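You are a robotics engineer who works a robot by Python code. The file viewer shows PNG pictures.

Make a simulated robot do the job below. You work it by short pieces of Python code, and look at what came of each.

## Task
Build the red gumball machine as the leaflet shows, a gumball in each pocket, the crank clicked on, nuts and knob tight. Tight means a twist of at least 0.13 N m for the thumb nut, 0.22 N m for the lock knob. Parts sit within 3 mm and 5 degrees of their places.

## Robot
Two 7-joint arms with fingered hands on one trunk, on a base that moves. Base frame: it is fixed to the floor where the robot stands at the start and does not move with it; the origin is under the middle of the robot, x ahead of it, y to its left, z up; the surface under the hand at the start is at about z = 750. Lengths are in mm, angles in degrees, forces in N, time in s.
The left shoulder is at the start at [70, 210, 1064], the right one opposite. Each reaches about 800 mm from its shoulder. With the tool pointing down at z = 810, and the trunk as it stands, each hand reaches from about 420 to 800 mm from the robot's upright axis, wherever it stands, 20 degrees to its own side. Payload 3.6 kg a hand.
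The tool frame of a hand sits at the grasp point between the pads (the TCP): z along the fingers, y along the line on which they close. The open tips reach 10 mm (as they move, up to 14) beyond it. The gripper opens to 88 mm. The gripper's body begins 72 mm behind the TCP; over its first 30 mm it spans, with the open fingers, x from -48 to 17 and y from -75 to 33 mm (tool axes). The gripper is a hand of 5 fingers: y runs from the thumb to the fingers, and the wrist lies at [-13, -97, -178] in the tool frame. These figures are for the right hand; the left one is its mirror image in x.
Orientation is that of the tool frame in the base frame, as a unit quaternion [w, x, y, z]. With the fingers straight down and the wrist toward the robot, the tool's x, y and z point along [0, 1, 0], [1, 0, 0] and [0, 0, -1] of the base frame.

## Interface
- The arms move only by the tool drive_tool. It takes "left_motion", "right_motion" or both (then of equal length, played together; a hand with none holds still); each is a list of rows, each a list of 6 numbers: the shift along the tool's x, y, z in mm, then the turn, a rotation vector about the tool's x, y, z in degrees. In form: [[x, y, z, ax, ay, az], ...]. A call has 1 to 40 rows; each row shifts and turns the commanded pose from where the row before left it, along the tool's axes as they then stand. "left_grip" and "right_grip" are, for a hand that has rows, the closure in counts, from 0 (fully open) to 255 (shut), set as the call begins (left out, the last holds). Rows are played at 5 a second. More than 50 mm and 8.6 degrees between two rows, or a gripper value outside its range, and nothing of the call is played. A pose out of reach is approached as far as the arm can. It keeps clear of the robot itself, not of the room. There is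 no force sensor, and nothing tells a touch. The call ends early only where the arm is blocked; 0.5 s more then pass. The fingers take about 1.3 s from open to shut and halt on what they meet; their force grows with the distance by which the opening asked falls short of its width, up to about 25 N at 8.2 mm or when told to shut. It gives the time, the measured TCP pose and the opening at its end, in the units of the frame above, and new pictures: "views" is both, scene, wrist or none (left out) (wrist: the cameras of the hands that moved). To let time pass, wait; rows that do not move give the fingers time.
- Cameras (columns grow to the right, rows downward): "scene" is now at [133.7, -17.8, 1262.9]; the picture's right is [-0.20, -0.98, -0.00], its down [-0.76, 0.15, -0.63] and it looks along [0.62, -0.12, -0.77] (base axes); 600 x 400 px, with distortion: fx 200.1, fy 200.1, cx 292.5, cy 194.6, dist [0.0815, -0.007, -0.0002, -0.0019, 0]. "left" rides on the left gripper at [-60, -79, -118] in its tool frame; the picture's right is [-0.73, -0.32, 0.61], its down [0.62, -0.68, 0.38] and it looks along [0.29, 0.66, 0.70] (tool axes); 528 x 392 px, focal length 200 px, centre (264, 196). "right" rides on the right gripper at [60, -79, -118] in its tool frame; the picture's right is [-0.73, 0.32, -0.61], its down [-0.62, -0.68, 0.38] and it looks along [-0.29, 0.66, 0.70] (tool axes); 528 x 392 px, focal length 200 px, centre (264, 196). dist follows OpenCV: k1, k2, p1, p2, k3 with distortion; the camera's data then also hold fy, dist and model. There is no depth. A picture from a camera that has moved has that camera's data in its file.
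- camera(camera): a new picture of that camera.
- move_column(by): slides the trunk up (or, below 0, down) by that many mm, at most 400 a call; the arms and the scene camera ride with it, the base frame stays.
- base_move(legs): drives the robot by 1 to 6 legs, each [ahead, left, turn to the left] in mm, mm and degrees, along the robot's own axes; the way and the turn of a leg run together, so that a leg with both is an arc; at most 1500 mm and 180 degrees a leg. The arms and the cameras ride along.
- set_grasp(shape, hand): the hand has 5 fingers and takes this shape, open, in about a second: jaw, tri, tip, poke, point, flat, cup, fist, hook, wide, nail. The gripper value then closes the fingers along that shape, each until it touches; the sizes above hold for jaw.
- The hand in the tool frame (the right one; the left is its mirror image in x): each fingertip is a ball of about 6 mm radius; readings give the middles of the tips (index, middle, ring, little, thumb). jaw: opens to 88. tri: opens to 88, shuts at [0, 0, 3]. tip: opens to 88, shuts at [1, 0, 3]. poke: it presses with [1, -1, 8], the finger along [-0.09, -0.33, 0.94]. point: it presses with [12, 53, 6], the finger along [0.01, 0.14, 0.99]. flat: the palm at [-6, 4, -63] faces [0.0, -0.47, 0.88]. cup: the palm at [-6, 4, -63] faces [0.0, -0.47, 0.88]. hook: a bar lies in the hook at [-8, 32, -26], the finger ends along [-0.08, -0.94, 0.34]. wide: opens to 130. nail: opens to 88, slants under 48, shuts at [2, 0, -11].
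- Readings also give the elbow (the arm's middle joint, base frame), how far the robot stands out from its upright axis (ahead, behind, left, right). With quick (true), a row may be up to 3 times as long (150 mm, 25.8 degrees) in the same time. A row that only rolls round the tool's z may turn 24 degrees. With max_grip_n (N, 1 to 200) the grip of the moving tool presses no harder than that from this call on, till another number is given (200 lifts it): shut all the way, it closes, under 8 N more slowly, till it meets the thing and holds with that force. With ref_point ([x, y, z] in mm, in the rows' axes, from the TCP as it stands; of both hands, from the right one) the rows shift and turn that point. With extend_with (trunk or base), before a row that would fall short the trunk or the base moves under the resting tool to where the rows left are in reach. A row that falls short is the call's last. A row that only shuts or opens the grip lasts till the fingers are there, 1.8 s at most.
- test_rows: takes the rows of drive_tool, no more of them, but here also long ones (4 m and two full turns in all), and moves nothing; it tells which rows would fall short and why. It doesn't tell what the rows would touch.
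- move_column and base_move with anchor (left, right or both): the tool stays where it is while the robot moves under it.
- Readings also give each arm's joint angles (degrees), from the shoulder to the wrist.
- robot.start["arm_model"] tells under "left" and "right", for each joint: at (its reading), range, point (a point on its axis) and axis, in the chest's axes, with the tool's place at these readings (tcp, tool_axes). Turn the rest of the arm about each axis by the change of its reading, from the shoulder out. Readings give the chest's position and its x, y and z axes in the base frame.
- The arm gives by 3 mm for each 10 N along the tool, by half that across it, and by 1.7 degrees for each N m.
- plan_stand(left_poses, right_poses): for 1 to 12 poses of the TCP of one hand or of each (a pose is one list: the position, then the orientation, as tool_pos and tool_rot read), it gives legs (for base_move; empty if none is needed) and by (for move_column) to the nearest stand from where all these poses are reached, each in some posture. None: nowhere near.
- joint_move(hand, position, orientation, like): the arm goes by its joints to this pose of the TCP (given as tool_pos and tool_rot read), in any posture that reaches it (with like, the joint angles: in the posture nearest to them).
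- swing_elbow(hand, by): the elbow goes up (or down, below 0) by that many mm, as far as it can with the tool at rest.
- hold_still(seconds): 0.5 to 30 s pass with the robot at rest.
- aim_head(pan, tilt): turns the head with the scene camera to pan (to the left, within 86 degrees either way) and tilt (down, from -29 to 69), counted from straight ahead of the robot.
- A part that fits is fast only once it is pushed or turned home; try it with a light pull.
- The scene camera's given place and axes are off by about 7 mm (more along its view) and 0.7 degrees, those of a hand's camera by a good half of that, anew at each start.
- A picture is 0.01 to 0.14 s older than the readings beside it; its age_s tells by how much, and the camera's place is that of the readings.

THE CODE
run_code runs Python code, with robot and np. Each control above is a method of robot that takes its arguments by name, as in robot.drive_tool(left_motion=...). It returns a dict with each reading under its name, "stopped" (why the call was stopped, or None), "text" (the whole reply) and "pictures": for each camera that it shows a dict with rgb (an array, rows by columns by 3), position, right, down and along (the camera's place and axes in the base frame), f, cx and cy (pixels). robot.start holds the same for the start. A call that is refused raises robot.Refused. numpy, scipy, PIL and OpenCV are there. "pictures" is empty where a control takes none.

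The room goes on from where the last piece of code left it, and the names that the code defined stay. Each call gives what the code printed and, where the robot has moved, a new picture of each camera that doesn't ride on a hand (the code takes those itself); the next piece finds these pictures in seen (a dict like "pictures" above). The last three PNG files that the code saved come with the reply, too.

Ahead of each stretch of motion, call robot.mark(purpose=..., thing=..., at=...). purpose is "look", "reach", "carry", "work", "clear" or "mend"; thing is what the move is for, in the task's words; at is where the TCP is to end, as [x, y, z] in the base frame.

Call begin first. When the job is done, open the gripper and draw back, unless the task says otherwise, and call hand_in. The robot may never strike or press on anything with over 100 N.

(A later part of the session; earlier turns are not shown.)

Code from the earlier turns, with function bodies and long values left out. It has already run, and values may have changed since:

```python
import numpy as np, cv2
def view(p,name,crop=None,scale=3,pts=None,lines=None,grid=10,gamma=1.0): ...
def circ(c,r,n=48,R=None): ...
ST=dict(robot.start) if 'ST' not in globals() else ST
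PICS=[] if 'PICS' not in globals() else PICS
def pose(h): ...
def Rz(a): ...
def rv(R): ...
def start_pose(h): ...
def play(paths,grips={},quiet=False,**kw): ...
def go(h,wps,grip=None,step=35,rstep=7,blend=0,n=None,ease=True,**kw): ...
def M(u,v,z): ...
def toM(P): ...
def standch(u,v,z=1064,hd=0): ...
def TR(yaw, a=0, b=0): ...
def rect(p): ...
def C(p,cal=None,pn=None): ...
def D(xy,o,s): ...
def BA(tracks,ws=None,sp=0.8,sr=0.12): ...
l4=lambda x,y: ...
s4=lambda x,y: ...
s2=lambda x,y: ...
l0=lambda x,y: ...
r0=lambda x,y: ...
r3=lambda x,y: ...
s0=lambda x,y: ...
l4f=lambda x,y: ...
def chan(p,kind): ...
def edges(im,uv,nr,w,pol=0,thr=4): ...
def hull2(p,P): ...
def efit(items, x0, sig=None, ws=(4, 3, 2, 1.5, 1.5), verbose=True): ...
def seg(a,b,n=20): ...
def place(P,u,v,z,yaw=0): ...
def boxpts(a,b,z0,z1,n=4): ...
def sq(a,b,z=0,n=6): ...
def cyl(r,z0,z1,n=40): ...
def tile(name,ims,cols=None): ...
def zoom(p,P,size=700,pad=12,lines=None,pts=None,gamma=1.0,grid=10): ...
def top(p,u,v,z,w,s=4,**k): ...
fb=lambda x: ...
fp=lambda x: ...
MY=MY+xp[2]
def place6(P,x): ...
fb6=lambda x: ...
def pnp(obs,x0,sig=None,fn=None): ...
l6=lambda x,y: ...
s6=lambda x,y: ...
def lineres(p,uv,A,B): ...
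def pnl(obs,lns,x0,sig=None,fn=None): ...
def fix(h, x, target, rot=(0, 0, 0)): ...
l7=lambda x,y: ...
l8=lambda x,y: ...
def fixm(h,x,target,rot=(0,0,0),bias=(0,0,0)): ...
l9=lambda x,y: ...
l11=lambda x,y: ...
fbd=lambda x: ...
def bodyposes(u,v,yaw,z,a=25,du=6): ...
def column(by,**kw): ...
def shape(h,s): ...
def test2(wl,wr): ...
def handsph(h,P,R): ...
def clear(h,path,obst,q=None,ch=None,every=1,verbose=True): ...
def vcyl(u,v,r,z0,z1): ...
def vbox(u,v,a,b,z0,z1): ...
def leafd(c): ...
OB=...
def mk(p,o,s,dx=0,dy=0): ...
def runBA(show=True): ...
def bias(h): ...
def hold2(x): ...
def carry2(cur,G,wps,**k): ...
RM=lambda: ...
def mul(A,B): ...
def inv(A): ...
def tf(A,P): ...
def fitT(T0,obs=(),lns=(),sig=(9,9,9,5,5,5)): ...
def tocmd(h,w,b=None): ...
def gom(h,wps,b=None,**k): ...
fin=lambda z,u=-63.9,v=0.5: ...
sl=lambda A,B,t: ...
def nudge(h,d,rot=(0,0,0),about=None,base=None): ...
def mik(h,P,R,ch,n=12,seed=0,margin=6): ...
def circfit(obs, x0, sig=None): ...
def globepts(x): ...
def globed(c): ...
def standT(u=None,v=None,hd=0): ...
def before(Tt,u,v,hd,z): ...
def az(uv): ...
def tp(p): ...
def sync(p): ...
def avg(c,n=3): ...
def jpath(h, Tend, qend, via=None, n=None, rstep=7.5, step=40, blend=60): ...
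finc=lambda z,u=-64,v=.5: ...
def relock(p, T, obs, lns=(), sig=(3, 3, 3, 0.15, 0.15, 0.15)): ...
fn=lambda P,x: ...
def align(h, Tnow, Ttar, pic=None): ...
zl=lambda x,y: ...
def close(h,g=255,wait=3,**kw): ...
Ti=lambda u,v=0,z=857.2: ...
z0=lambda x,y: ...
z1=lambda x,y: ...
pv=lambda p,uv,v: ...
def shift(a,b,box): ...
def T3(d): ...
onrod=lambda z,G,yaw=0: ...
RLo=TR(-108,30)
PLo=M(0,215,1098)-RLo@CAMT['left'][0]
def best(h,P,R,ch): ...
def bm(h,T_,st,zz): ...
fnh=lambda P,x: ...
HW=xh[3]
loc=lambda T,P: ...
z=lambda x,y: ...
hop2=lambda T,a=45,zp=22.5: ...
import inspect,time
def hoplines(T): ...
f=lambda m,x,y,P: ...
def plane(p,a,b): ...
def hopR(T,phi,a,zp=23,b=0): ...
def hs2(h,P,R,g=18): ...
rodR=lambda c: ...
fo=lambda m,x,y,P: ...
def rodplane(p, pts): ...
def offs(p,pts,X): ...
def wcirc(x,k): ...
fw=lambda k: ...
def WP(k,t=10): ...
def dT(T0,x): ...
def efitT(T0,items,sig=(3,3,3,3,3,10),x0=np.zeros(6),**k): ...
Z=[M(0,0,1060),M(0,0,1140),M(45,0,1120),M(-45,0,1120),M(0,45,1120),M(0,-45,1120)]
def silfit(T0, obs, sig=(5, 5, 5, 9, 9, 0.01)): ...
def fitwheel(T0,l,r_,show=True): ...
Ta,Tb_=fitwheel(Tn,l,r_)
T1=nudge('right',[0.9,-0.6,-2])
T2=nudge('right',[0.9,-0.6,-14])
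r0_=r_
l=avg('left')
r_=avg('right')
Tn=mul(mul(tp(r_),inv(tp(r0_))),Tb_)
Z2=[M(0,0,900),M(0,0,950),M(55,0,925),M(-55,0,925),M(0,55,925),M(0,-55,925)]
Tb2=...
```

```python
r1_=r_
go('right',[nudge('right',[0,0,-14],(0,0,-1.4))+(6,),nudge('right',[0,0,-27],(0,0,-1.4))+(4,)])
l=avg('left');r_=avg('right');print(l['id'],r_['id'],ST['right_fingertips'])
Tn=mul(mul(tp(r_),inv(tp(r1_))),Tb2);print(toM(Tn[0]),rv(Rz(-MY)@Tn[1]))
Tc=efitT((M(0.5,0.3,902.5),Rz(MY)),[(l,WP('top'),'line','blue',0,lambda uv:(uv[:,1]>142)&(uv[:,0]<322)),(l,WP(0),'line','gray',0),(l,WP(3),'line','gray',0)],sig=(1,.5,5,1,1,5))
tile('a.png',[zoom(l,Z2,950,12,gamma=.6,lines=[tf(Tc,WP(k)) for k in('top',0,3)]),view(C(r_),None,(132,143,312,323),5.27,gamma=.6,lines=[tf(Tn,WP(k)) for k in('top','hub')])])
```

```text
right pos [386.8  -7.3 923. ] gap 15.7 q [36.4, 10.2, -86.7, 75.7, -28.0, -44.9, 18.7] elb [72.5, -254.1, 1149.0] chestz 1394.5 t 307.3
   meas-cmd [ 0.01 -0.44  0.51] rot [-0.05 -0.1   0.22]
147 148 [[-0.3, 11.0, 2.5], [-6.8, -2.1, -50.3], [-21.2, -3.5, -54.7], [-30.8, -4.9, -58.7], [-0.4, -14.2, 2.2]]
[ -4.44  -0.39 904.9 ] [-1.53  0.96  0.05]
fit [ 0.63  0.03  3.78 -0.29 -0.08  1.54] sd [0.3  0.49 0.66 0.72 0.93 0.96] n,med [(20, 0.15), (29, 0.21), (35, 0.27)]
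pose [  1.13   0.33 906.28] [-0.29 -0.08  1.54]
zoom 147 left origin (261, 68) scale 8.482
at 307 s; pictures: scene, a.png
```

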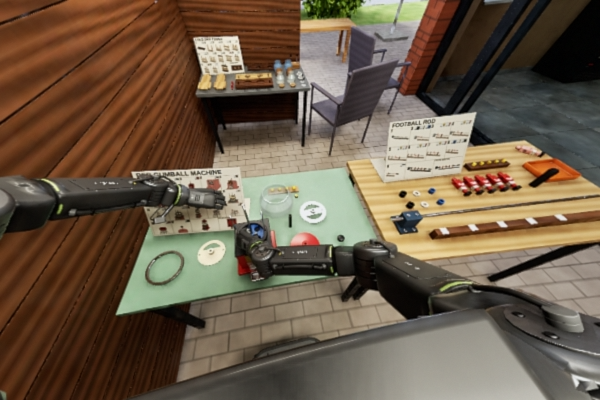

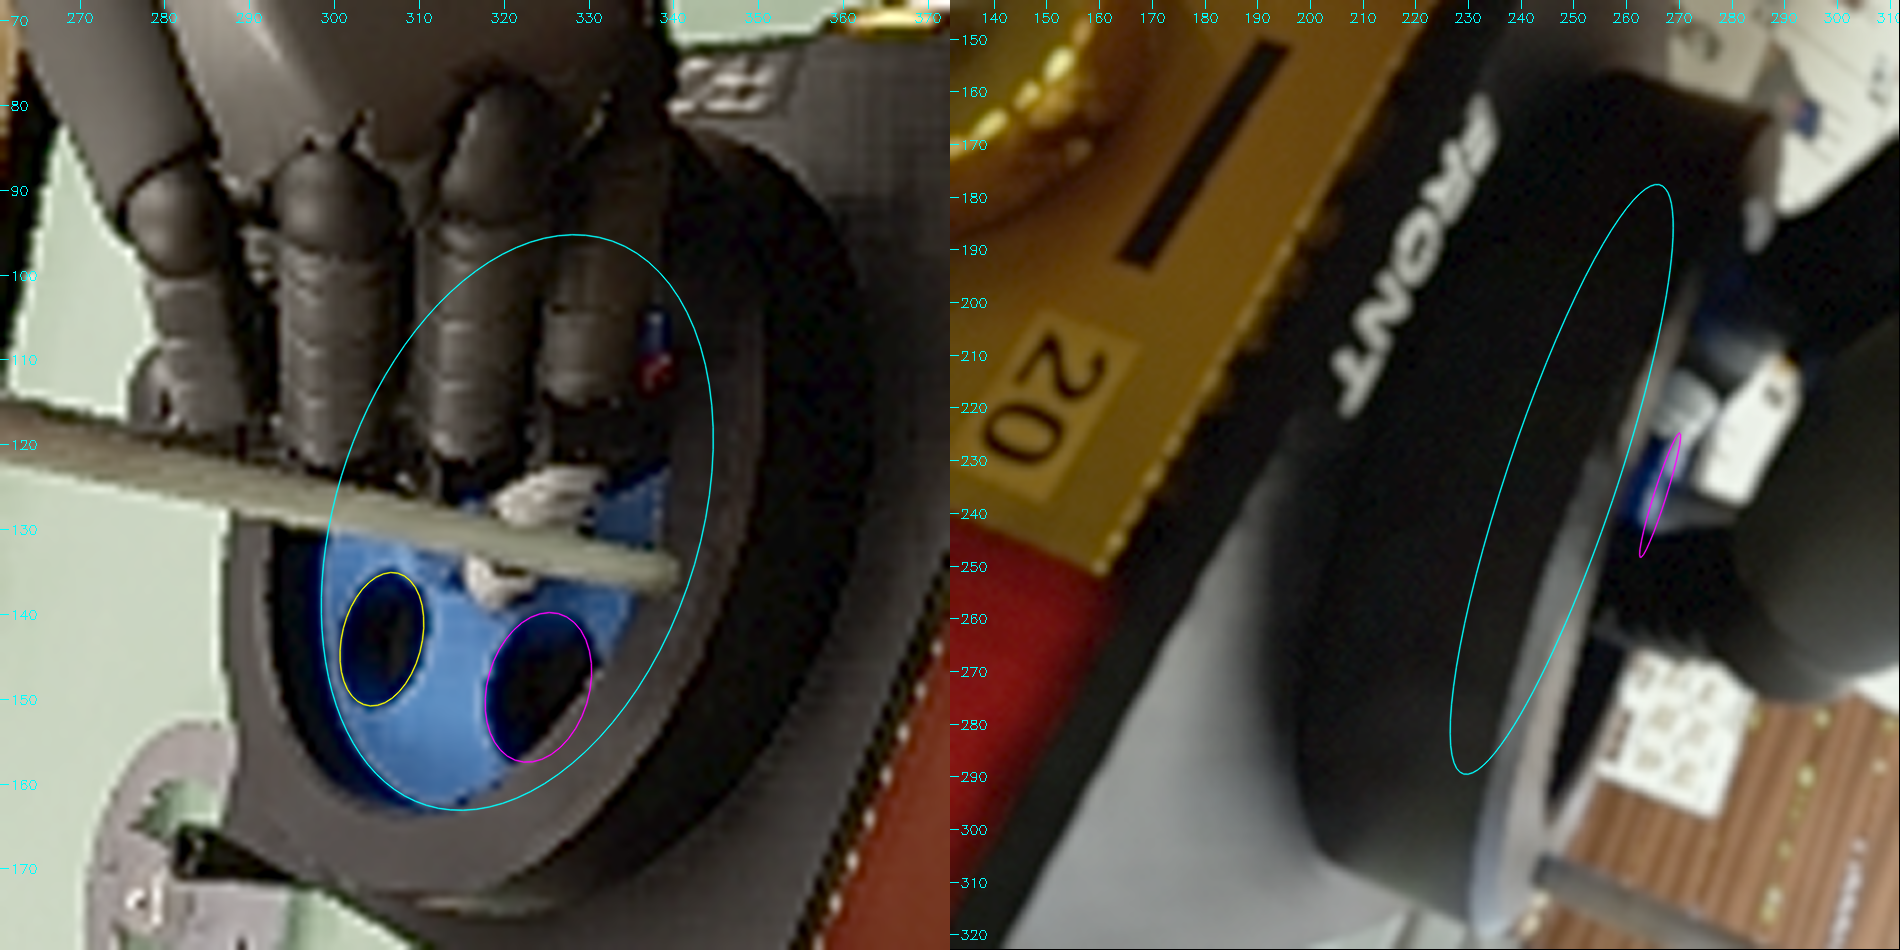

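```python
p=PICS[131]
Th=(M(0.5,0.3,894.2),Rz(MY))
tile('a.png',[zoom(p,Z2,950,8,gamma=.45),zoom(p,Z2,950,8,gamma=.45,lines=[tf(Th,circ([0,0,z_],r)) for r,z_ in((54.7,31),(43,31),(43,8),(43,12))]+[tf(Th,sq(2*HW,2*HW,8))])])
```

```text
zoom 131 left origin (265, 73) scale 9.135
zoom 131 left origin (265, 73) scale 9.135
at 307 s; pictures: a.png
```

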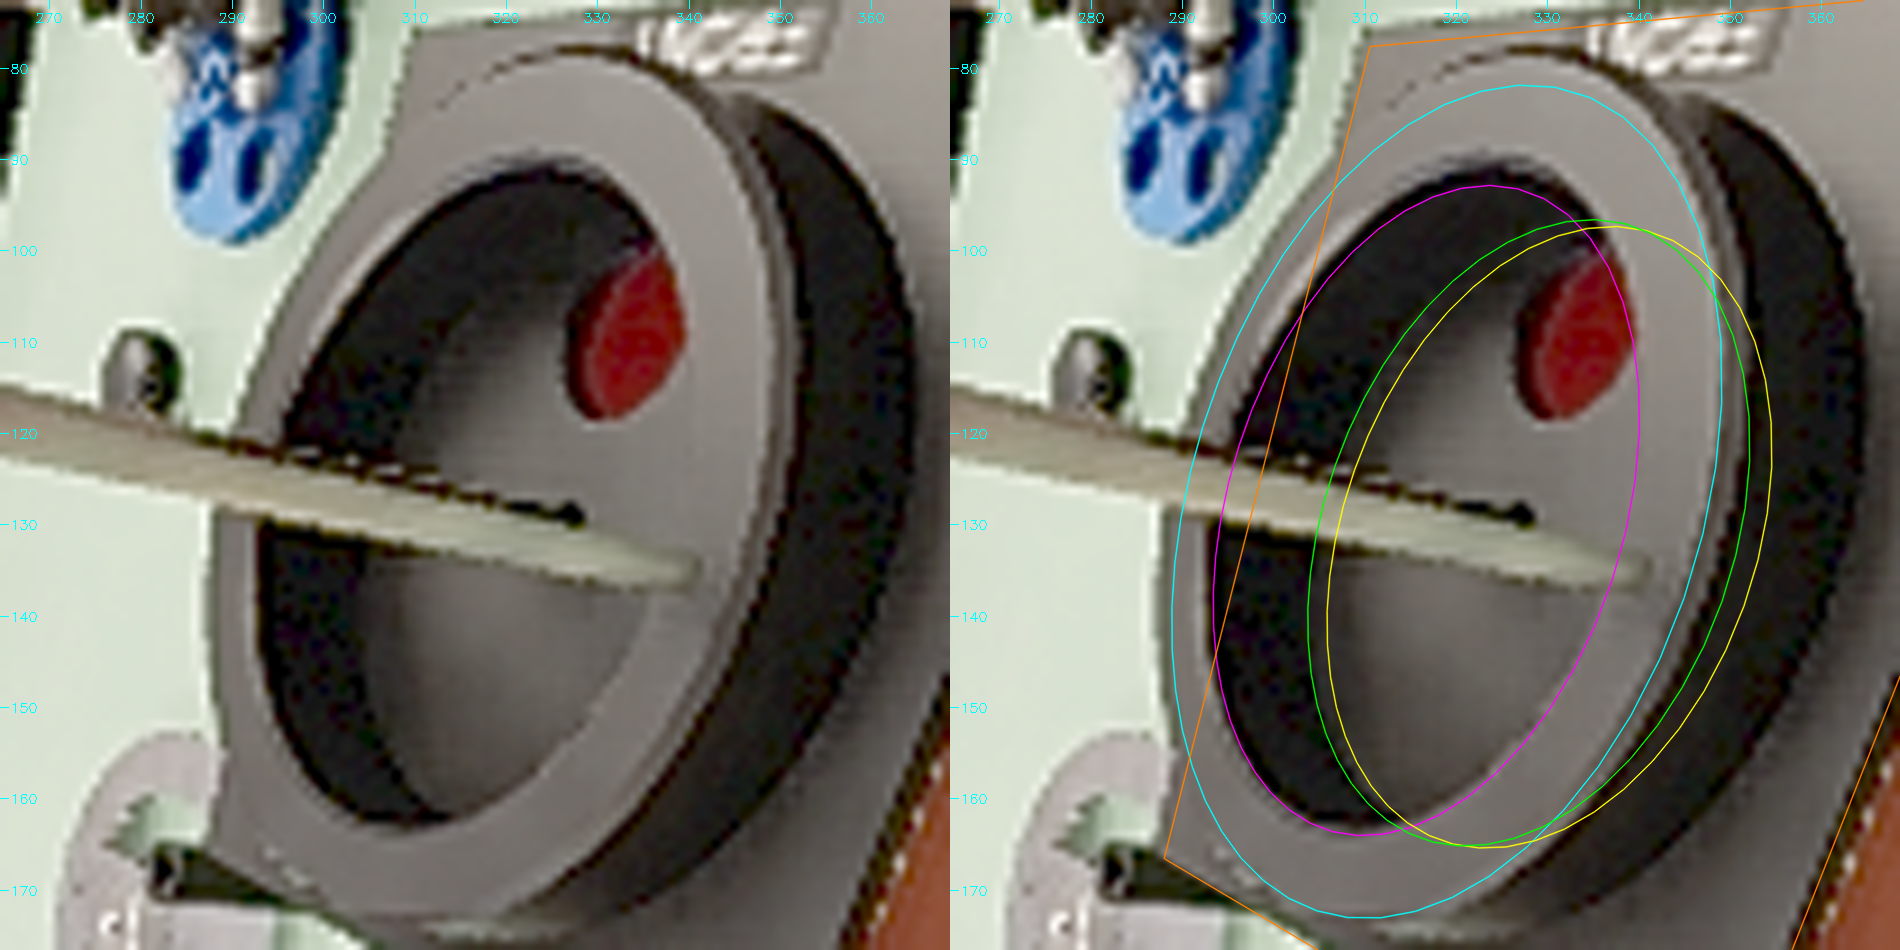

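```python
go('right',[nudge('right',[0,0,-3.5],(0,0,-1.0))+(2,)])
l=avg('left');print(shift(PICS[147],l,(299,133,325,160)))
robot.mark(purpose='clear',thing='wheel',at=[float(x) for x in M(-70,0,975)])
play({'right':[start_pose('right')]*3},{'right':172})
l2=avg('left');r_=avg('right');print(l['id'],r_['id'],ST['right_fingertips'])
for p in(l,l2):Tc=efitT((M(0.5,0.3,902.5),Rz(MY)),[(p,WP('top'),'line','blue',0,lambda uv:(uv[:,1]>142)&(uv[:,0]<312)),(p,WP(0),'line','gray',0,lambda uv:uv[:,0]<324),(p,WP(3),'line','gray',0)],sig=(1,.5,5,1,1,5))
tile('a.png',[zoom(p,Z2,950,12,gamma=.6,lines=[tf(Tc,WP(k)) for k in('top',0,3)]) for p in(l,l2)])
```

```text
right pos [386.9  -6.8 922.6] gap 15.9 q [36.5, 9.3, -87.2, 74.4, -29.0, -45.7, 20.5] elb [72.8, -250.9, 1151.9] chestz 1396.6 t 308.6
   meas-cmd [0.11 0.06 3.61] rot [ 0.15 -0.6   0.06]
(array([0.25, 0.75]), 0.97)
right pos [388.8  -6.3 920.5] gap 27.1 q [36.4, 9.3, -87.2, 74.2, -28.9, -45.7, 20.5] elb [74.0, -248.3, 1149.9] chestz 1395.8 t 310.6
   meas-cmd [2.01 0.56 1.51] rot [ 0.16 -0.17  0.02]
149 151 [[0.0, 17.9, 3.0], [-7.2, -3.6, -42.9], [-21.5, -5.1, -48.6], [-29.8, -5.9, -53.6], [-1.8, -15.8, 1.3]]
fit [-0.23 -0.02  4.   -0.22  0.03  1.34] sd [0.32 0.49 0.67 0.74 0.94 1.  ] n,med [(18, 0.11), (19, 0.13), (34, 0.26)]
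pose [  0.27   0.28 906.5 ] [-0.22  0.03  1.34]
fit [-0.55 -0.01  2.6  -0.43 -0.11  0.48] sd [0.35 0.49 0.71 0.8  0.94 1.05] n,med [(18, 0.12), (18, 0.12), (36, 0.22)]
pose [ -0.05   0.29 905.1 ] [-0.43 -0.11  0.48]
zoom 149 left origin (261, 70) scale 8.482
zoom 150 left origin (260, 69) scale 8.482
at 311 s; pictures: scene, a.png
```

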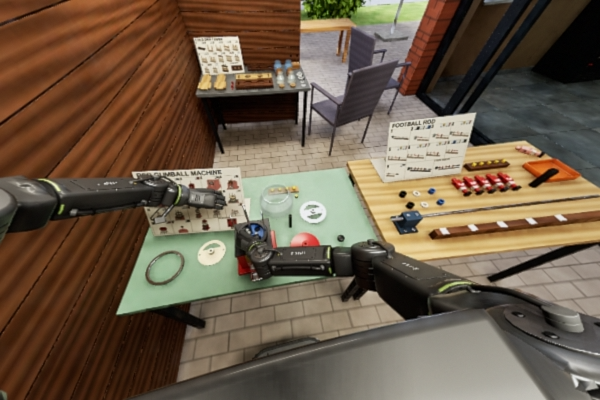

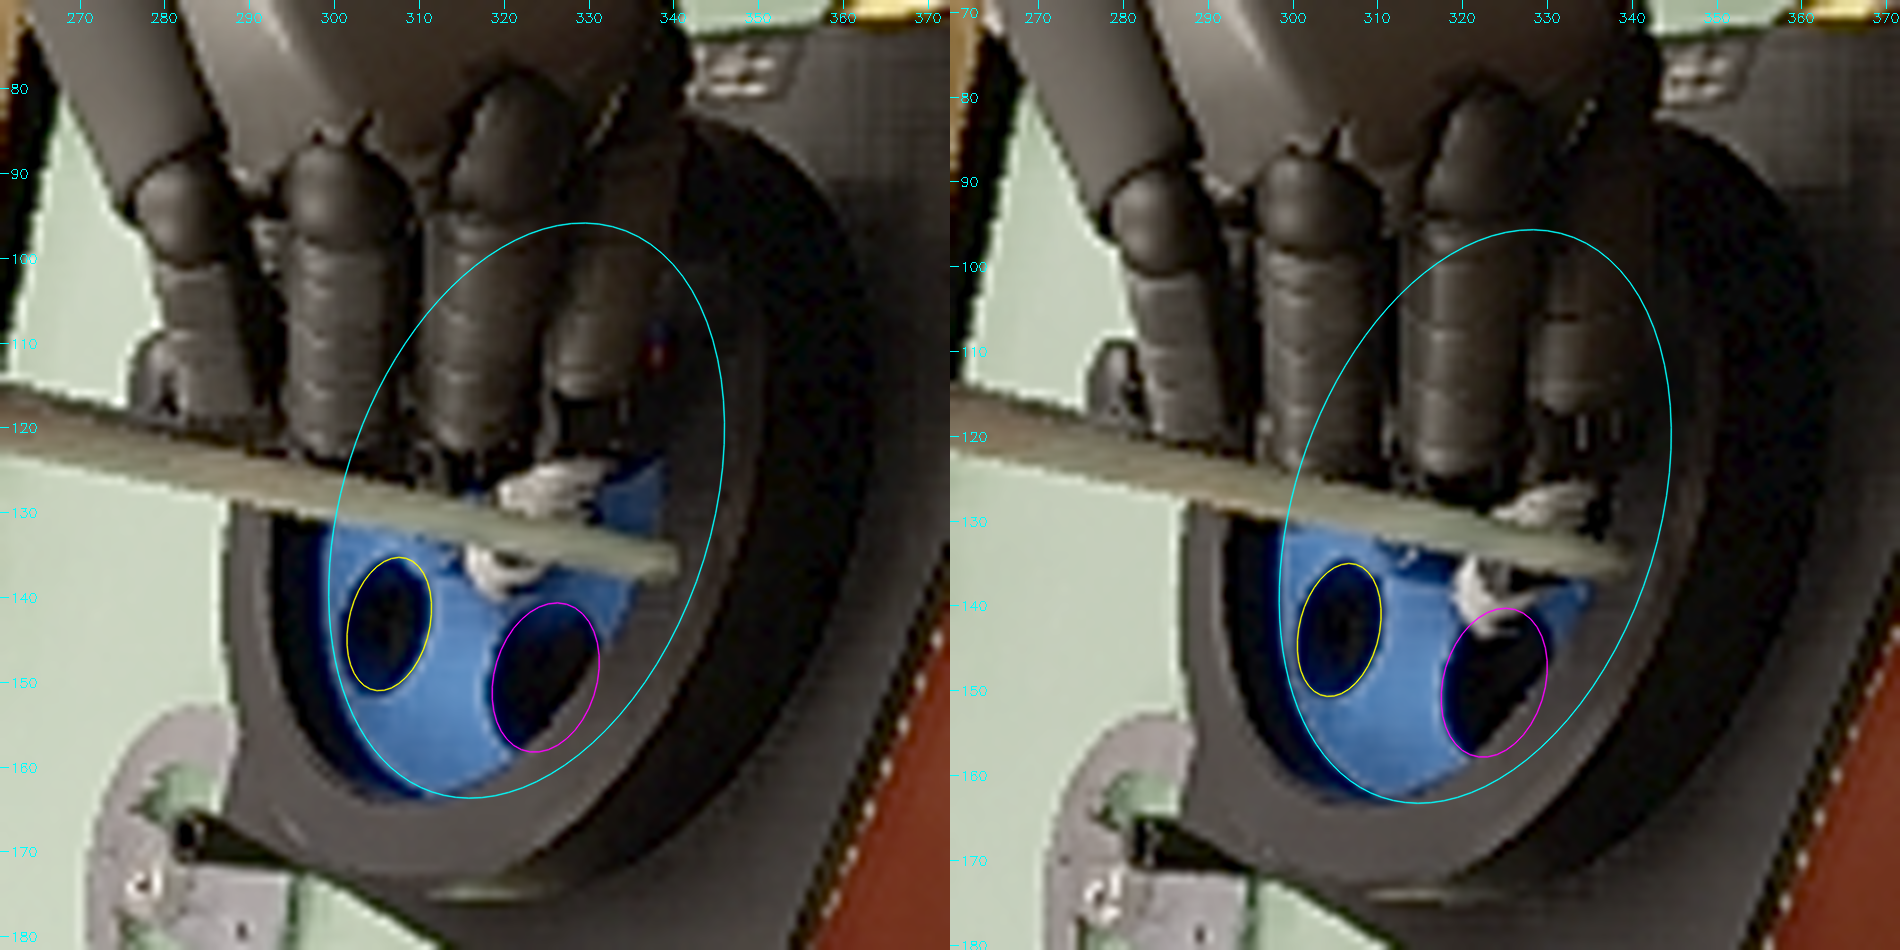

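```python
Zg=[M(326,-250,765),M(326,-90,765),M(270,-233,755),M(350,-170,780)]
tile('a.png',[zoom(PICS[i],Zg,640,8,gamma=.9) for i in(114,122,99,115,97,149)],3)
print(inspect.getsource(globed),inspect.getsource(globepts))
```

```text
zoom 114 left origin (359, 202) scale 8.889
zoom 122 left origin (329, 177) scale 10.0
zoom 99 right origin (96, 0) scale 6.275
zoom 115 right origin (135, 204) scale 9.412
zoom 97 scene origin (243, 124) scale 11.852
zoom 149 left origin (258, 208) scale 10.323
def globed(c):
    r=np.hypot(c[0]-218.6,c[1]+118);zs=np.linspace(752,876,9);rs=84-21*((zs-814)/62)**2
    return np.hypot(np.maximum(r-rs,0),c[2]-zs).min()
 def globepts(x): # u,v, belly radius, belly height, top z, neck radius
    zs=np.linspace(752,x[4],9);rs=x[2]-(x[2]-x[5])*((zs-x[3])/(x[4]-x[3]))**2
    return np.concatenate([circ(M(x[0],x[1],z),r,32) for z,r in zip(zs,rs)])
at 311 s; pictures: a.png
```

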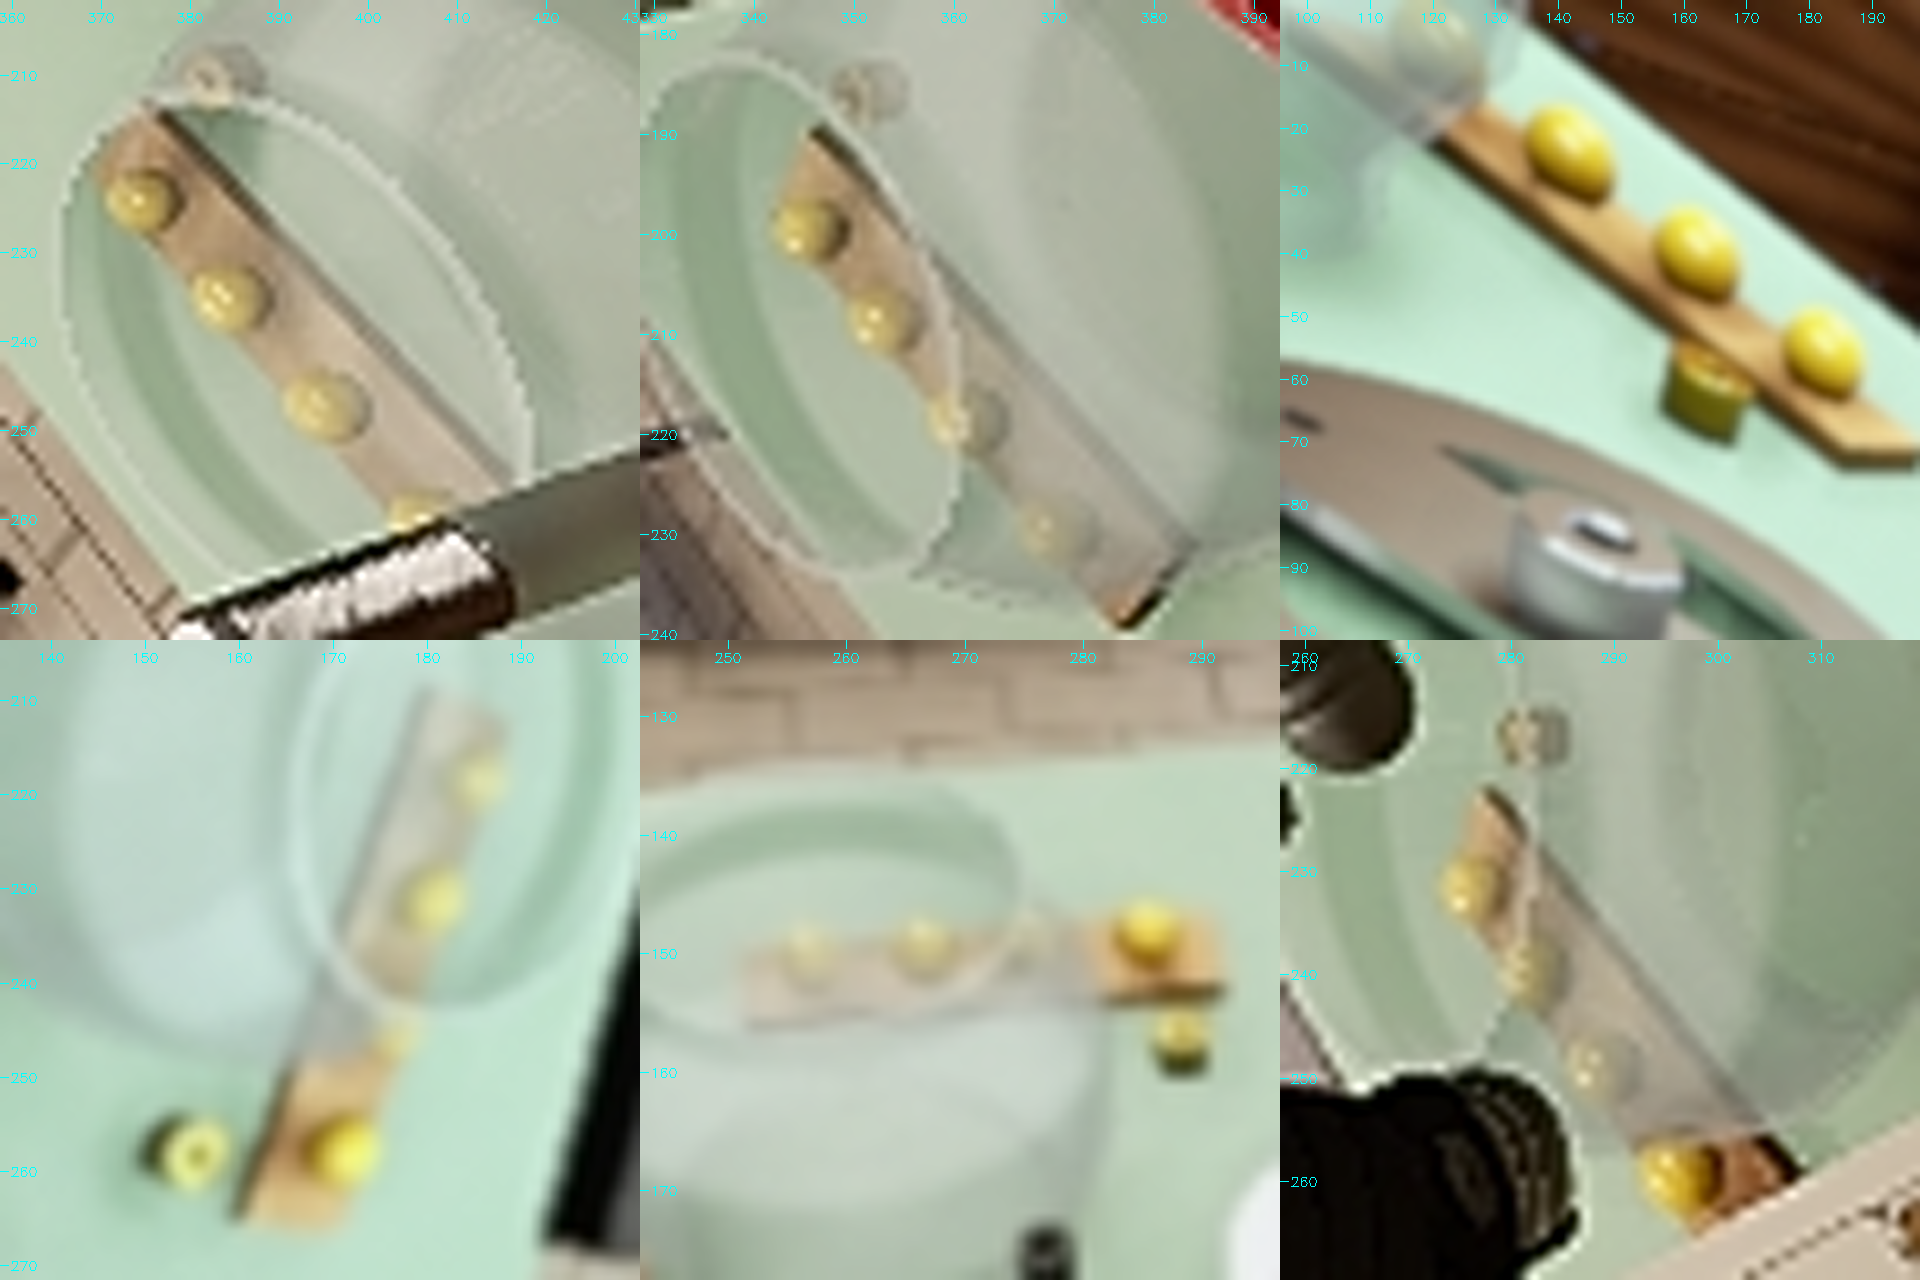

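```python
A_=mk(PICS[114],(359,202),8.889);B2=mk(PICS[122],(329,177),10,640,0);C_=mk(PICS[99],(96,0),6.275,1280,0);D_=mk(PICS[115],(135,204),9.412,0,640);E_=mk(PICS[97],(243,124),11.852,640,640);F_=mk(PICS[149],(258,208),10.323,1280,640)
o=T3({'b1':[A_(143,203),B2(811,232),C_(1821,353),D_(341,1152),E_(1148,935),F_(1476,890)],
 'b2':[A_(229,300),B2(886,321),C_(1696,254),F_(1535,973)],
 'b3':[A_(327,409),B2(969,421),C_(1570,153),D_(432,904),E_(925,951),F_(1601,1069)],
 'b4':[B2(1058,532),C_(1437,45),D_(477,783),E_(810,957),F_(1680,1178)],
 'nutA':[A_(211,78),B2(854,96),C_(1708,362),D_(198,1155),E_(1182,1036),F_(1521,736)],
 'strip FR':[A_(160,113),B2(813,133),C_(1843,449),D_(243,1216),E_(1226,985),F_(1485,790)],
 'strip FL':[B2(1180,547),D_(425,690)]})
for i,uv,w in((99,C_(1821,353)[1],74/6.275),(114,A_(143,203)[1],66/8.889)):
    c=C(PICS[i]);d=(M(*o['b1'])-c['position'])@c['along'];print('dia',w*d/200)
```

```text
b1 [ 324.61 -232.14  768.17] [1.1 1.1 1.6 0.9 0.7 0.7]
b2 [ 328.39 -193.75  768.73] [0.5 0.6 2.2 0.3]
b3 [ 330.77 -153.35  767.99] [0.8 0.8 1.4 0.5 0.6 0.9]
b4 [ 334.12 -112.56  767.97] [0.9 1.2 0.3 0.4 0.7]
nutA [ 271.84 -234.81  765.41] [0.7 1.  1.1 0.7 0.7 0.5]
strip FR [ 304.52 -254.12  757.18] [0.9 1.3 1.4 1.1 0.6 0.9]
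strip FL [311.12 -86.84 760.05] [1.  0.8]
dia 19.7321803113934
dia 21.493574807691992
at 311 s; pictures: none, as the robot has not moved
```

```python
GL_=[circ(M(218.6,-118,z_),84-21*((z_-814)/62)**2,48) for z_ in(752,783,814,845,876)]
def enh(im):
    a=im.astype(np.float32);m=cv2.GaussianBlur(a,(0,0),40);return np.clip((a-m)*3.5+140,0,255).astype(np.uint8)
ims=[]
for i in(114,122,115):
    ims.append(enh(zoom(PICS[i],np.concatenate(GL_),660,8)))
for i in(114,122,115):
    ims.append(zoom(PICS[i],np.concatenate(GL_),660,8,lines=GL_))
tile('a.png',ims,3)
```

```text
zoom 114 left origin (359, 176) scale 5.41
zoom 122 left origin (322, 152) scale 6.6
zoom 115 right origin (117, 167) scale 7.021
zoom 114 left origin (359, 176) scale 5.41
zoom 122 left origin (322, 152) scale 6.6
zoom 115 right origin (117, 167) scale 7.021
at 311 s; pictures: a.png
```

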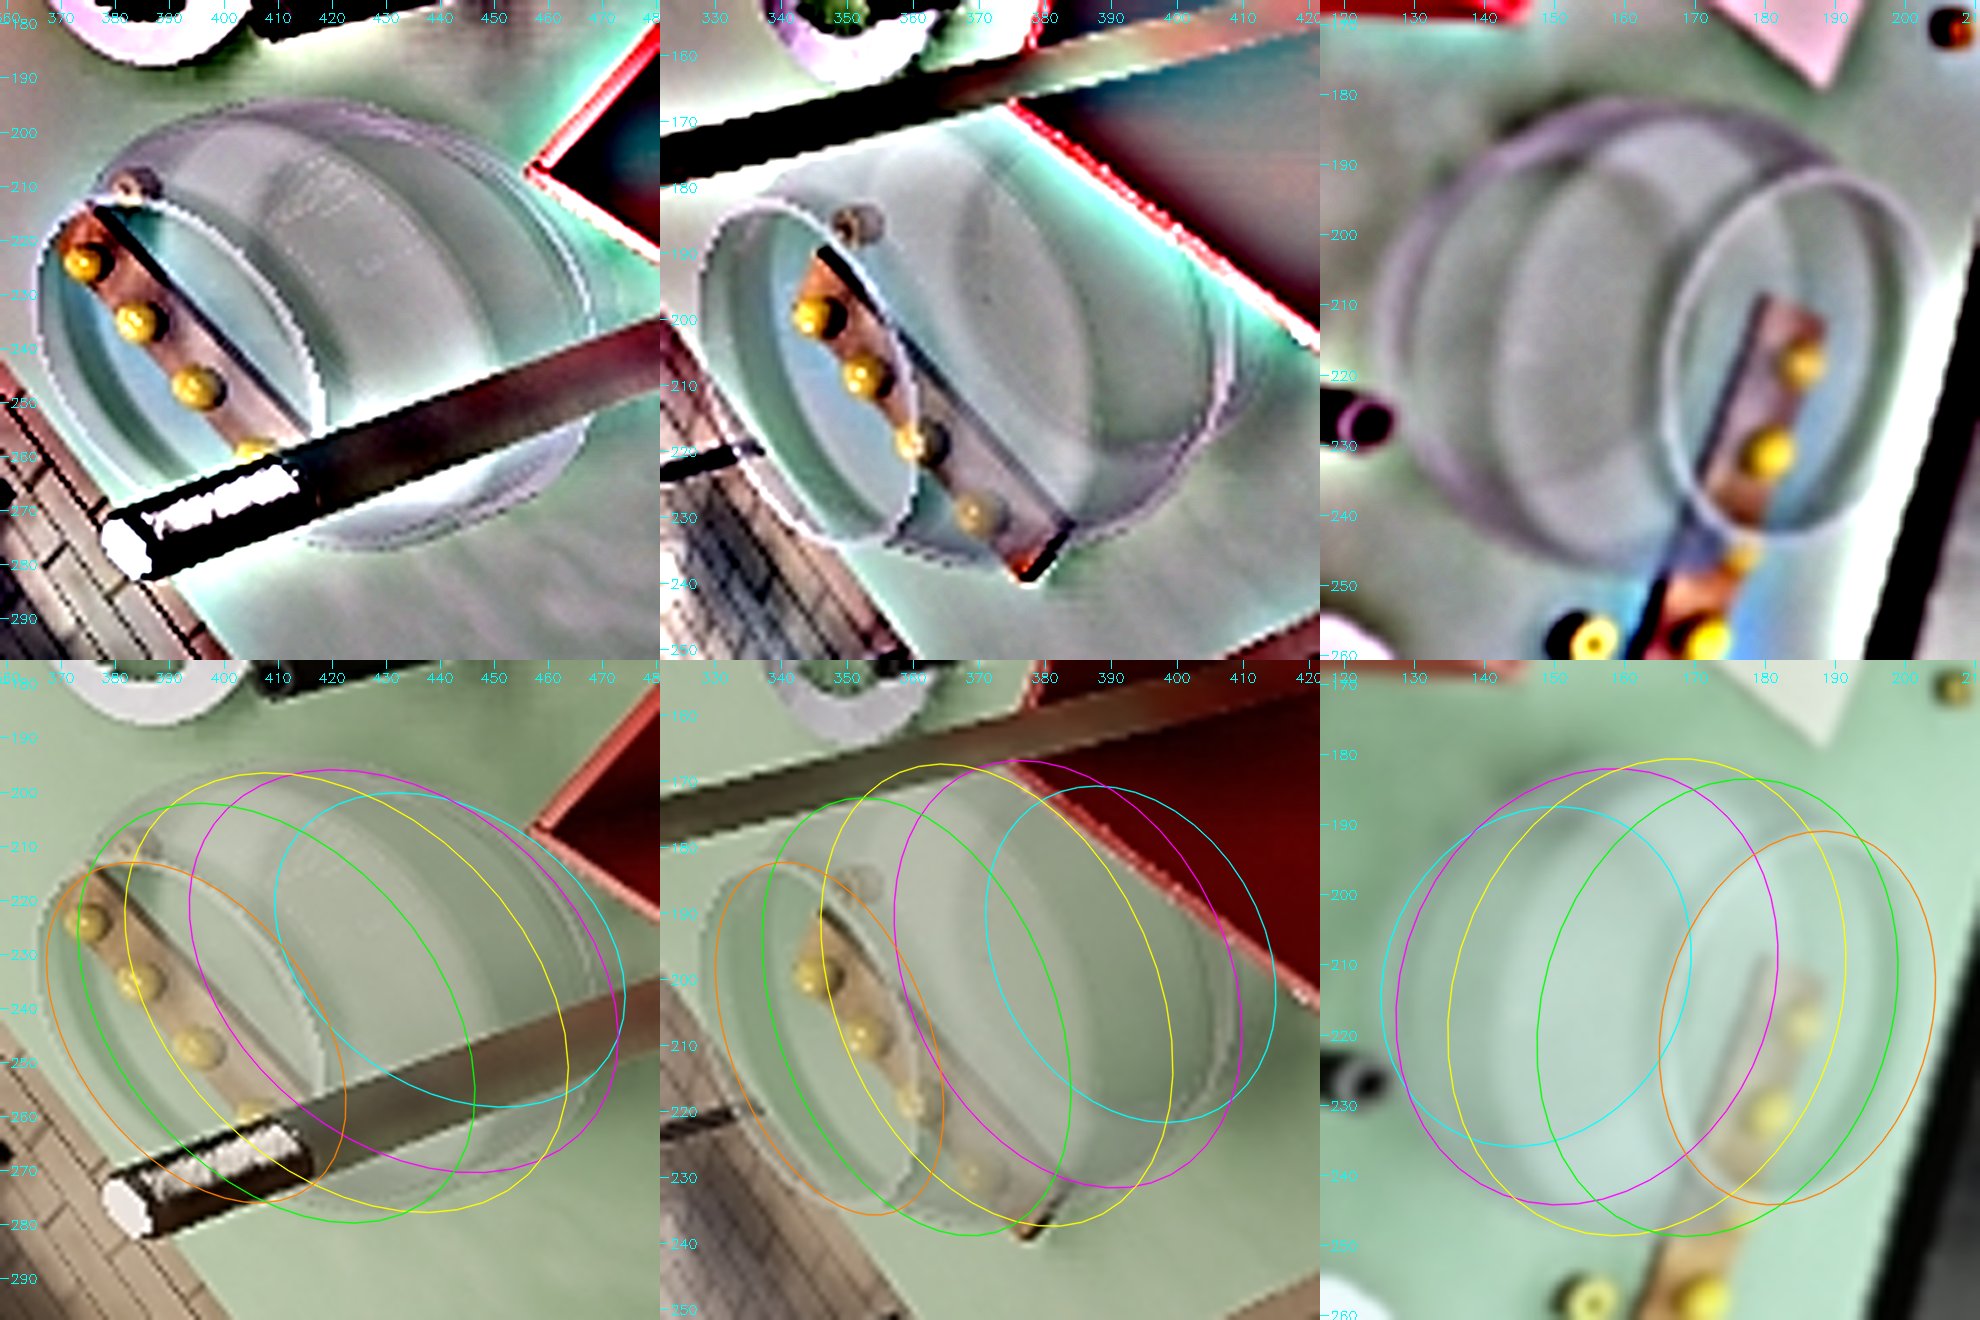

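```python
def hs3(h,P,R,g=16,sh='tri'):
    s=1 if h=='right' else -1
    if sh=='tri':
        L=[([7,g-1.6,3.5],6),([7,g+5,-10],7),([8,g+10,-25],8),([9,24,-45],9),([-7,g-1.6,3.5],6),([-7,g+5,-10],7),([-7,g+10,-25],8),([-6,24,-45],9)]
    else:
        L=[([.5,g,2.5],6),([2,g+6,-10],7),([4,g+11,-25],8),([7,24,-45],9),([-7,24,-42],8),([-7,18,-28],8),([-7,4,-32],7),([-7,-3,-42],6)]
    L+=[([9,22,-62],11),([-6,24,-62],11),([-22,22,-64],10),([-21,18,-34],8),([-21,2,-40],7),([-37,20,-70],9),([-34,16,-44],7),([-31,2,-48],6),
        ([0,-g,2],6.3),([0,-g-7,-9],7.5),([0,-g/2-23,-24],10),([0,-g/4-33,-45],15),([0,-40,-70],19),([-2,0,-90],21),([-27,0,-90],21),([-13,-25,-100],30),([-13,-55,-125],38),([-13,-97,-178],48),([60,-79,-122],22),([35,-80,-135],14)]
    c=np.array([l for l,_ in L])*[s,1,1];return c@R.T+P,np.array([r for _,r in L],float)
def vrod(c,u,v,r,z0,z1): return np.hypot(np.maximum(np.hypot(c[:,0]-u,c[:,1]-v)-r,0),np.maximum(np.maximum(c[:,2]-z1,z0-c[:,2]),0))
def vring(c,u,v,r0,r1,z1):
    rr=np.hypot(c[:,0]-u,c[:,1]-v);return np.hypot(np.maximum(np.maximum(r0-rr,rr-r1),0),np.maximum(c[:,2]-z1,0))
def vglobe(c,u=219,v=-118,z0=752):
    rr=np.hypot(c[:,0]-u,c[:,1]-v);zs=np.linspace(0,130,27);rs=np.maximum(84-23*((zs-65)/55)**2,61)
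    return np.hypot(np.maximum(rr[:,None]-rs,0),c[:,2:3]-z0-zs).min(1)
LH=np.array([np.r_[toM(c),r] for c,r in handsph('left',*pose('left'))])
def cl_mach(c,r):
    c=toM(c)
    return {'rod':(vrod(c,-.3,0,4,900,1106)-r).min(),'rodL':(vrod(c,-.3,49,2.5,900,1062)-r).min(),'rodR':(vrod(c,-.3,-49,2.5,900,1062)-r).min(),'cup':(vring(c,-.3,0,43,57,925)-r).min(),'hub':(vrod(c,-.3,0,9,900,928)-r).min(),'wheel':(c[:,2]-915.5-r).min(),
            'left':(np.linalg.norm(c[:,None]-LH[None,:,:3],axis=2)-LH[:,3]-r[:,None]).min()}
POCK={'FR':(-19.8,-19.5),'FL':(-19.8,19.5),'BR':(19.2,-19.5),'BL':(19.2,19.5)}
BT=np.array([0,0,3.])
CAND={}
for n,(u,v) in POCK.items():
    o=[]
    for yaw in range(-60,181,15):
      for a in range(-45,46,15):
        for b in (-20,-10,0,10,20):
            R=TR(yaw,a,b)
            for zc in(924,927,930):
                P=M(u,v,zc)-R@BT;d=cl_mach(*hs3('right',P,R,19))
                if min(d['cup'],d['wheel'],d['hub'])>0.0: break
            else: continue
            m=min(d['rod'],d['rodL'],d['rodR'],d['left']-10)
            if m>3:o.append((round(m),yaw,a,b,zc))
    CAND[n]=o;print(n,len(o),sorted([k for k in o if k[3]==0],key=lambda k:(k[4],-k[0]))[:22])
BALL=[(324.6,-232.1,768.2),(327.8,-192.8,768.2),(330.9,-153,768.2),(334.1,-112.8,768.2)]
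for k,bl in enumerate(BALL):
    o=[]
    for yaw in range(-60,136,15):
      for a in range(-45,46,15):
        for b in (-20,-10,0,10,20):
            R=TR(yaw,a,b);P=M(*bl)-R@BT;c,r=hs3('right',P,R,23);c=toM(c)
            m=(vglobe(c)-r).min();t=(c[:,2]-757.5-r).min();nb=min([(np.linalg.norm(c-BALL[j],axis=1)-10-r).min() for j in range(k+1,4)]+[99])
            if m>10 and t>-1 and nb>2:o.append((round(m),yaw,a,b,round(nb)))
    CAND[k]=o;print(k,len(o),[q for q in o if q[3]==0 and q[1]<=90][:40])
```

```text
FR 9 [(4, 120, -45, 0, 930)]
FL 3 []
BR 7 [(6, 75, 15, 0, 930), (4, 60, 45, 0, 930)]
BL 10 []
0 100 [(27, -60, -30, 0, 2), (14, -60, -15, 0, 5), (15, -45, -45, 0, 4), (10, -45, -30, 0, 9), (14, -45, 45, 0, 15), (16, -30, 30, 0, 20), (35, -30, 45, 0, 21), (30, -15, 30, 0, 26), (50, -15, 45, 0, 26), (17, 0, 15, 0, 21), (49, 0, 30, 0, 22), (59, 0, 45, 0, 23), (34, 15, 15, 0, 15), (64, 15, 30, 0, 16), (65, 15, 45, 0, 17), (20, 30, 0, 0, 9), (54, 30, 15, 0, 10), (70, 30, 30, 0, 10), (71, 30, 45, 0, 12), (45, 45, 0, 0, 4), (67, 45, 15, 0, 5), (68, 45, 30, 0, 5), (68, 45, 45, 0, 6), (63, 60, 45, 0, 3), (58, 75, 45, 0, 2), (12, 90, -45, 0, 3)]
1 60 [(15, -60, -30, 0, 2), (10, -45, -45, 0, 4), (18, -15, 45, 0, 27), (16, 0, 30, 0, 22), (30, 0, 45, 0, 23), (34, 15, 30, 0, 17), (38, 15, 45, 0, 18), (20, 30, 15, 0, 10), (43, 30, 30, 0, 11), (44, 30, 45, 0, 12), (39, 45, 15, 0, 5), (50, 45, 30, 0, 6), (50, 45, 45, 0, 7), (45, 60, 30, 0, 2), (45, 60, 45, 0, 3), (40, 75, 30, 0, 2), (40, 75, 45, 0, 3)]
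2 33 [(15, -60, -30, 0, 3), (12, -45, -45, 0, 4), (15, 15, 45, 0, 18), (19, 30, 30, 0, 11), (24, 30, 45, 0, 12), (28, 45, 30, 0, 6), (30, 45, 45, 0, 7), (26, 60, 15, 0, 2), (36, 60, 30, 0, 3), (36, 60, 45, 0, 4), (32, 75, 30, 0, 3), (33, 75, 45, 0, 3)]
3 58 [(29, -60, -45, 0, 99), (26, -60, -30, 0, 99), (12, -60, -15, 0, 99), (22, -45, -45, 0, 99), (17, -45, -30, 0, 99), (14, -30, -45, 0, 99), (13, 45, 30, 0, 99), (20, 45, 45, 0, 99), (23, 60, 30, 0, 99), (27, 60, 45, 0, 99), (19, 75, 15, 0, 99), (32, 75, 30, 0, 99), (32, 75, 45, 0, 99), (11, 90, 0, 0, 99), (29, 90, 15, 0, 99), (32, 90, 30, 0, 99), (33, 90, 45, 0, 99)]
at 311 s; pictures: none, as the robot has not moved
```

```python
import itertools
def search_pocket(n,sh,g=18):
    u,v=POCK[n];o=[]
    for yaw,a,b in itertools.product(range(-60,181,10),range(-50,51,10),(-20,-10,0,10,20)):
        R=TR(yaw,a,b);c0,r=hs3('right',M(u,v,0)-R@BT,R,g,sh)
        for zc in(922,924,926,928,930,933):
            d=cl_mach(c0+[0,0,zc],r)
            if min(d['cup'],d['wheel'],d['hub'])>0.0: break
        else: continue
        m=min(d['rod'],d['rodL'],d['rodR'],d['left']-10)
        if m>3:o.append((round(m),yaw,a,b,zc))
    return o
for sh in('tip','tri'):
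  for n in POCK:
    o=search_pocket(n,sh);CAND[n,sh]=o
    print(sh,n,len(o),sorted(o,key=lambda k:(k[4]-k[0]*.5+abs(k[3])*.1))[:14])
```

```text
tip FR 103 [(5, -60, 40, 0, 922), (4, -60, 30, 0, 922), (7, -60, 30, -10, 924), (10, -60, 50, -10, 926), (5, -60, 20, -10, 924), (11, -60, 40, -20, 926), (9, -60, 40, -10, 926), (11, -60, 50, -20, 926), (6, -60, 50, 0, 926), (3, -50, 0, -10, 924), (11, 110, -40, 10, 928), (13, 110, -30, 20, 928), (12, 110, -50, 20, 928), (12, 110, -40, 20, 928)]
tip FL 77 [(12, 70, -40, -20, 926), (3, 50, -40, 0, 924), (11, 60, -40, -20, 926), (9, 60, -30, -10, 926), (12, 70, -40, -10, 928), (11, 70, -30, -10, 928), (11, 80, -30, -10, 928), (4, 50, -50, 0, 926), (6, 50, -30, -10, 926), (12, 60, -50, -20, 928), (10, 60, -50, -10, 928), (8, 60, -50, 0, 928), (10, 60, -40, -10, 928), (12, 70, -30, -20, 928)]
tip BR 91 [(12, 70, 40, 20, 926), (11, 60, 40, 20, 926), (11, 60, 50, 20, 926), (4, 50, 40, 10, 924), (11, 70, 40, 10, 928), (11, 80, 30, 10, 928), (9, 80, 40, 20, 926), (8, 50, 40, 20, 926), (6, 60, 30, 10, 926), (10, 70, 30, 10, 928), (12, 70, 30, 20, 928), (5, 50, 50, 10, 926), (9, 60, 50, 10, 928), (11, 70, 50, 20, 928)]
tip BL 84 [(7, 120, 30, -10, 924), (12, 110, 40, -20, 926), (10, 120, 50, -10, 926), (5, 120, 20, -10, 924), (11, 120, 40, -20, 926), (9, 120, 40, -10, 926), (11, 120, 50, -20, 926), (12, 100, 20, -10, 928), (8, 110, 20, -10, 926), (6, 120, 50, 0, 926), (11, 100, 30, -10, 928), (9, 100, 40, -20, 926), (11, 100, 40, -10, 928), (11, 110, 40, -10, 928)]
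tri FR 79 [(5, 140, 50, -10, 926), (10, 110, -50, 0, 930), (8, 110, -30, 10, 928), (9, -50, 10, -20, 928), (9, 110, -40, 0, 930), (5, 130, 40, 0, 928), (8, -60, 10, -20, 928), (8, -50, 20, -20, 928), (4, 120, -40, 0, 928), (6, 120, -30, 10, 928), (7, 110, -30, 0, 930), (3, 120, -30, 0, 928), (3, 130, 50, 0, 928), (10, -60, 30, -20, 930)]
tri FL 32 [(4, 40, -50, -10, 928), (10, 60, -30, -20, 930), (8, 50, -30, -20, 930), (10, 80, -30, -10, 933), (11, 60, -50, -20, 933), (11, 60, -40, -20, 933), (11, 70, -40, -20, 933), (11, 70, -30, -20, 933), (10, 50, -50, -20, 933), (8, 70, -30, -10, 933), (10, 80, -30, -20, 933), (8, 90, -30, -10, 933), (3, 30, -20, -20, 930), (9, 50, -40, -20, 933)]
tri BR 56 [(8, 70, 30, 10, 928), (10, 70, 50, 0, 930), (9, 70, 40, 0, 930), (6, 60, 30, 10, 928), (4, 60, 40, 0, 928), (3, 60, 30, 0, 928), (7, 70, 30, 0, 930), (5, 80, 10, 10, 928), (8, 60, 40, 10, 930), (8, 70, 40, 10, 930), (6, 80, 20, 0, 930), (5, 60, 50, 0, 930), (5, 70, 20, 0, 930), (5, 80, 10, 0, 930)]
tri BL 50 [(5, -40, 50, -10, 926), (5, -50, 40, 0, 928), (9, 100, 10, -20, 928), (9, 130, 10, -20, 928), (8, 90, 10, -20, 928), (8, 110, 10, -20, 928), (8, 120, 10, -20, 928), (8, 130, 20, -20, 928), (3, -50, 50, 0, 928), (11, 100, 20, -20, 930), (8, 90, 10, -10, 930), (10, 110, 20, -20, 930), (10, 120, 30, -20, 930), (9, 120, 20, -20, 930)]
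at 311 s; pictures: none, as the robot has not moved
```

```python
PICK=[(M(*BALL[k])-R@BT,R) for k,R in enumerate([TR(45,30),TR(45,30),TR(50,35),TR(60,35)])]
PUT={n:(M(*POCK[n],zc)-R@BT,R) for n,(R,zc) in {'FR':(TR(108,-38,0),930),'FL':(TR(72,-35,-14),932),'BR':(TR(70,32,8),929),'BL':(TR(95,14,-12),930)}.items()}
for n,T in PUT.items(): print(n,{k:round(v,1) for k,v in cl_mach(*hs3('right',*T,18)).items()},np.round(toM(tf(T,[-13,-97,-178]))))
def armcl(pts,keys):
    S=[(pts[3]+(pts[5]-pts[3])*t,70-18*t) for t in np.linspace(0,1,9)]+[(pts[1]+(pts[3]-pts[1])*t,65) for t in np.linspace(0,1,6)]
    ds={k:min(OB[k](toM(c))-r for c,r in S) for k in keys};k=min(ds,key=ds.get);return k,ds[k]
KS=('rod','rodR','rodL','globe','sleeve','block','tab2','hop','crank')
t0=time.time()
for st in [(-345,-200,0),(-345,-300,0),(-345,-200,25),(-345,-300,25),(-345,-400,25),(-345,-330,45)]:
  for zz in(1100,1180):
    ch=standch(st[0],st[1],zz,st[2]);s_=''
    for T in [PICK[0],PICK[3]]+list(PUT.values()):
        o=best('right',*T,ch)
        if o: k,d=armcl(o[2],KS);s_+=f' | {min(o[0],22):2.0f} {k[:4]}{d:4.0f}'
        else: s_+=' |     -      '
    print(st,zz,s_,'obs',bm('left',(PLo,RLo),st,zz))
print(time.time()-t0)
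```

```text
FR {'rod': np.float64(9.1), 'rodL': np.float64(46.0), 'rodR': np.float64(9.1), 'cup': np.float64(0.4), 'hub': np.float64(5.7), 'wheel': np.float64(3.8), 'left': np.float64(109.5)} [ -86. -143. 1081.]
FL {'rod': np.float64(12.9), 'rodL': np.float64(10.4), 'rodR': np.float64(42.2), 'cup': np.float64(-0.2), 'hub': np.float64(8.0), 'wheel': np.float64(7.4), 'left': np.float64(86.0)} [-135.  -88. 1064.]
BR {'rod': np.float64(8.2), 'rodL': np.float64(43.2), 'rodR': np.float64(9.9), 'cup': np.float64(1.4), 'hub': np.float64(3.5), 'wheel': np.float64(1.4), 'left': np.float64(63.5)} [ 101. -125. 1086.]
BL {'rod': np.float64(10.2), 'rodL': np.float64(8.7), 'rodR': np.float64(12.9), 'cup': np.float64(0.1), 'hub': np.float64(5.2), 'wheel': np.float64(5.5), 'left': np.float64(35.4)} [  81. -108. 1079.]
(-345, -200, 0) 1100  |     -       |     -       | 19 rodR  74 | 11 rodR  80 | 22 rodR  75 | 22 rodR  48 obs  10
(-345, -200, 0) 1180  |     -       |     -       | 22 rodR  74 |  7 rodR  78 | 22 rodR  75 | 22 rodR  48 obs  22
(-345, -300, 0) 1100  |     -       |     -       | 11 rodR  75 |     -       |  8 rodR  75 |  6 rodR  48 obs   4
(-345, -300, 0) 1180  |     -       |     -       | 12 rodR  74 |     -       |  7 rodR  75 |  5 rodR  48 obs  10
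(-345, -200, 25) 1100  | 22 bloc 117 |     -       |     -       |  7 rodR  73 | 22 rodR  75 | 22 rodR  48 obs  16
(-345, -200, 25) 1180  | 22 glob 157 |     -       |  5 rodR  74 |  4 rodR  73 | 22 rodR  75 | 22 rodR  48 obs  22
(-345, -300, 25) 1100  | 22 bloc  90 |     -       | 21 rodR  74 | 11 rodR  79 | 22 rodR  75 | 22 rodR  48 obs   4
(-345, -300, 25) 1180  | 22 glob 159 |     -       | 22 rodR  74 |  5 rodR  78 | 22 rodR  75 | 22 rodR  48 obs  10
(-345, -400, 25) 1100  | 22 bloc  89 |     -       | 18 rodR  74 |  5 rodR  79 | 22 rodR  75 | 22 rodR  48 obs   -
(-345, -400, 25) 1180  |     -       |     -       | 19 rodR  74 |  5 rodR  80 | 22 rodR  75 | 21 rodR  48 obs   -
(-345, -330, 45) 1100  | 22 bloc 104 | 22 glob  88 | 12 rodR  74 | 10 rodR  76 | 22 rodR  75 | 22 rodR  48 obs   -
(-345, -330, 45) 1180  | 22 bloc 140 |     -       | 12 rodR  74 |  5 rodR  71 | 22 rodR  75 | 22 rodR  48 obs   -
4.529773235321045
at 311 s; pictures: none, as the robot has not moved
```

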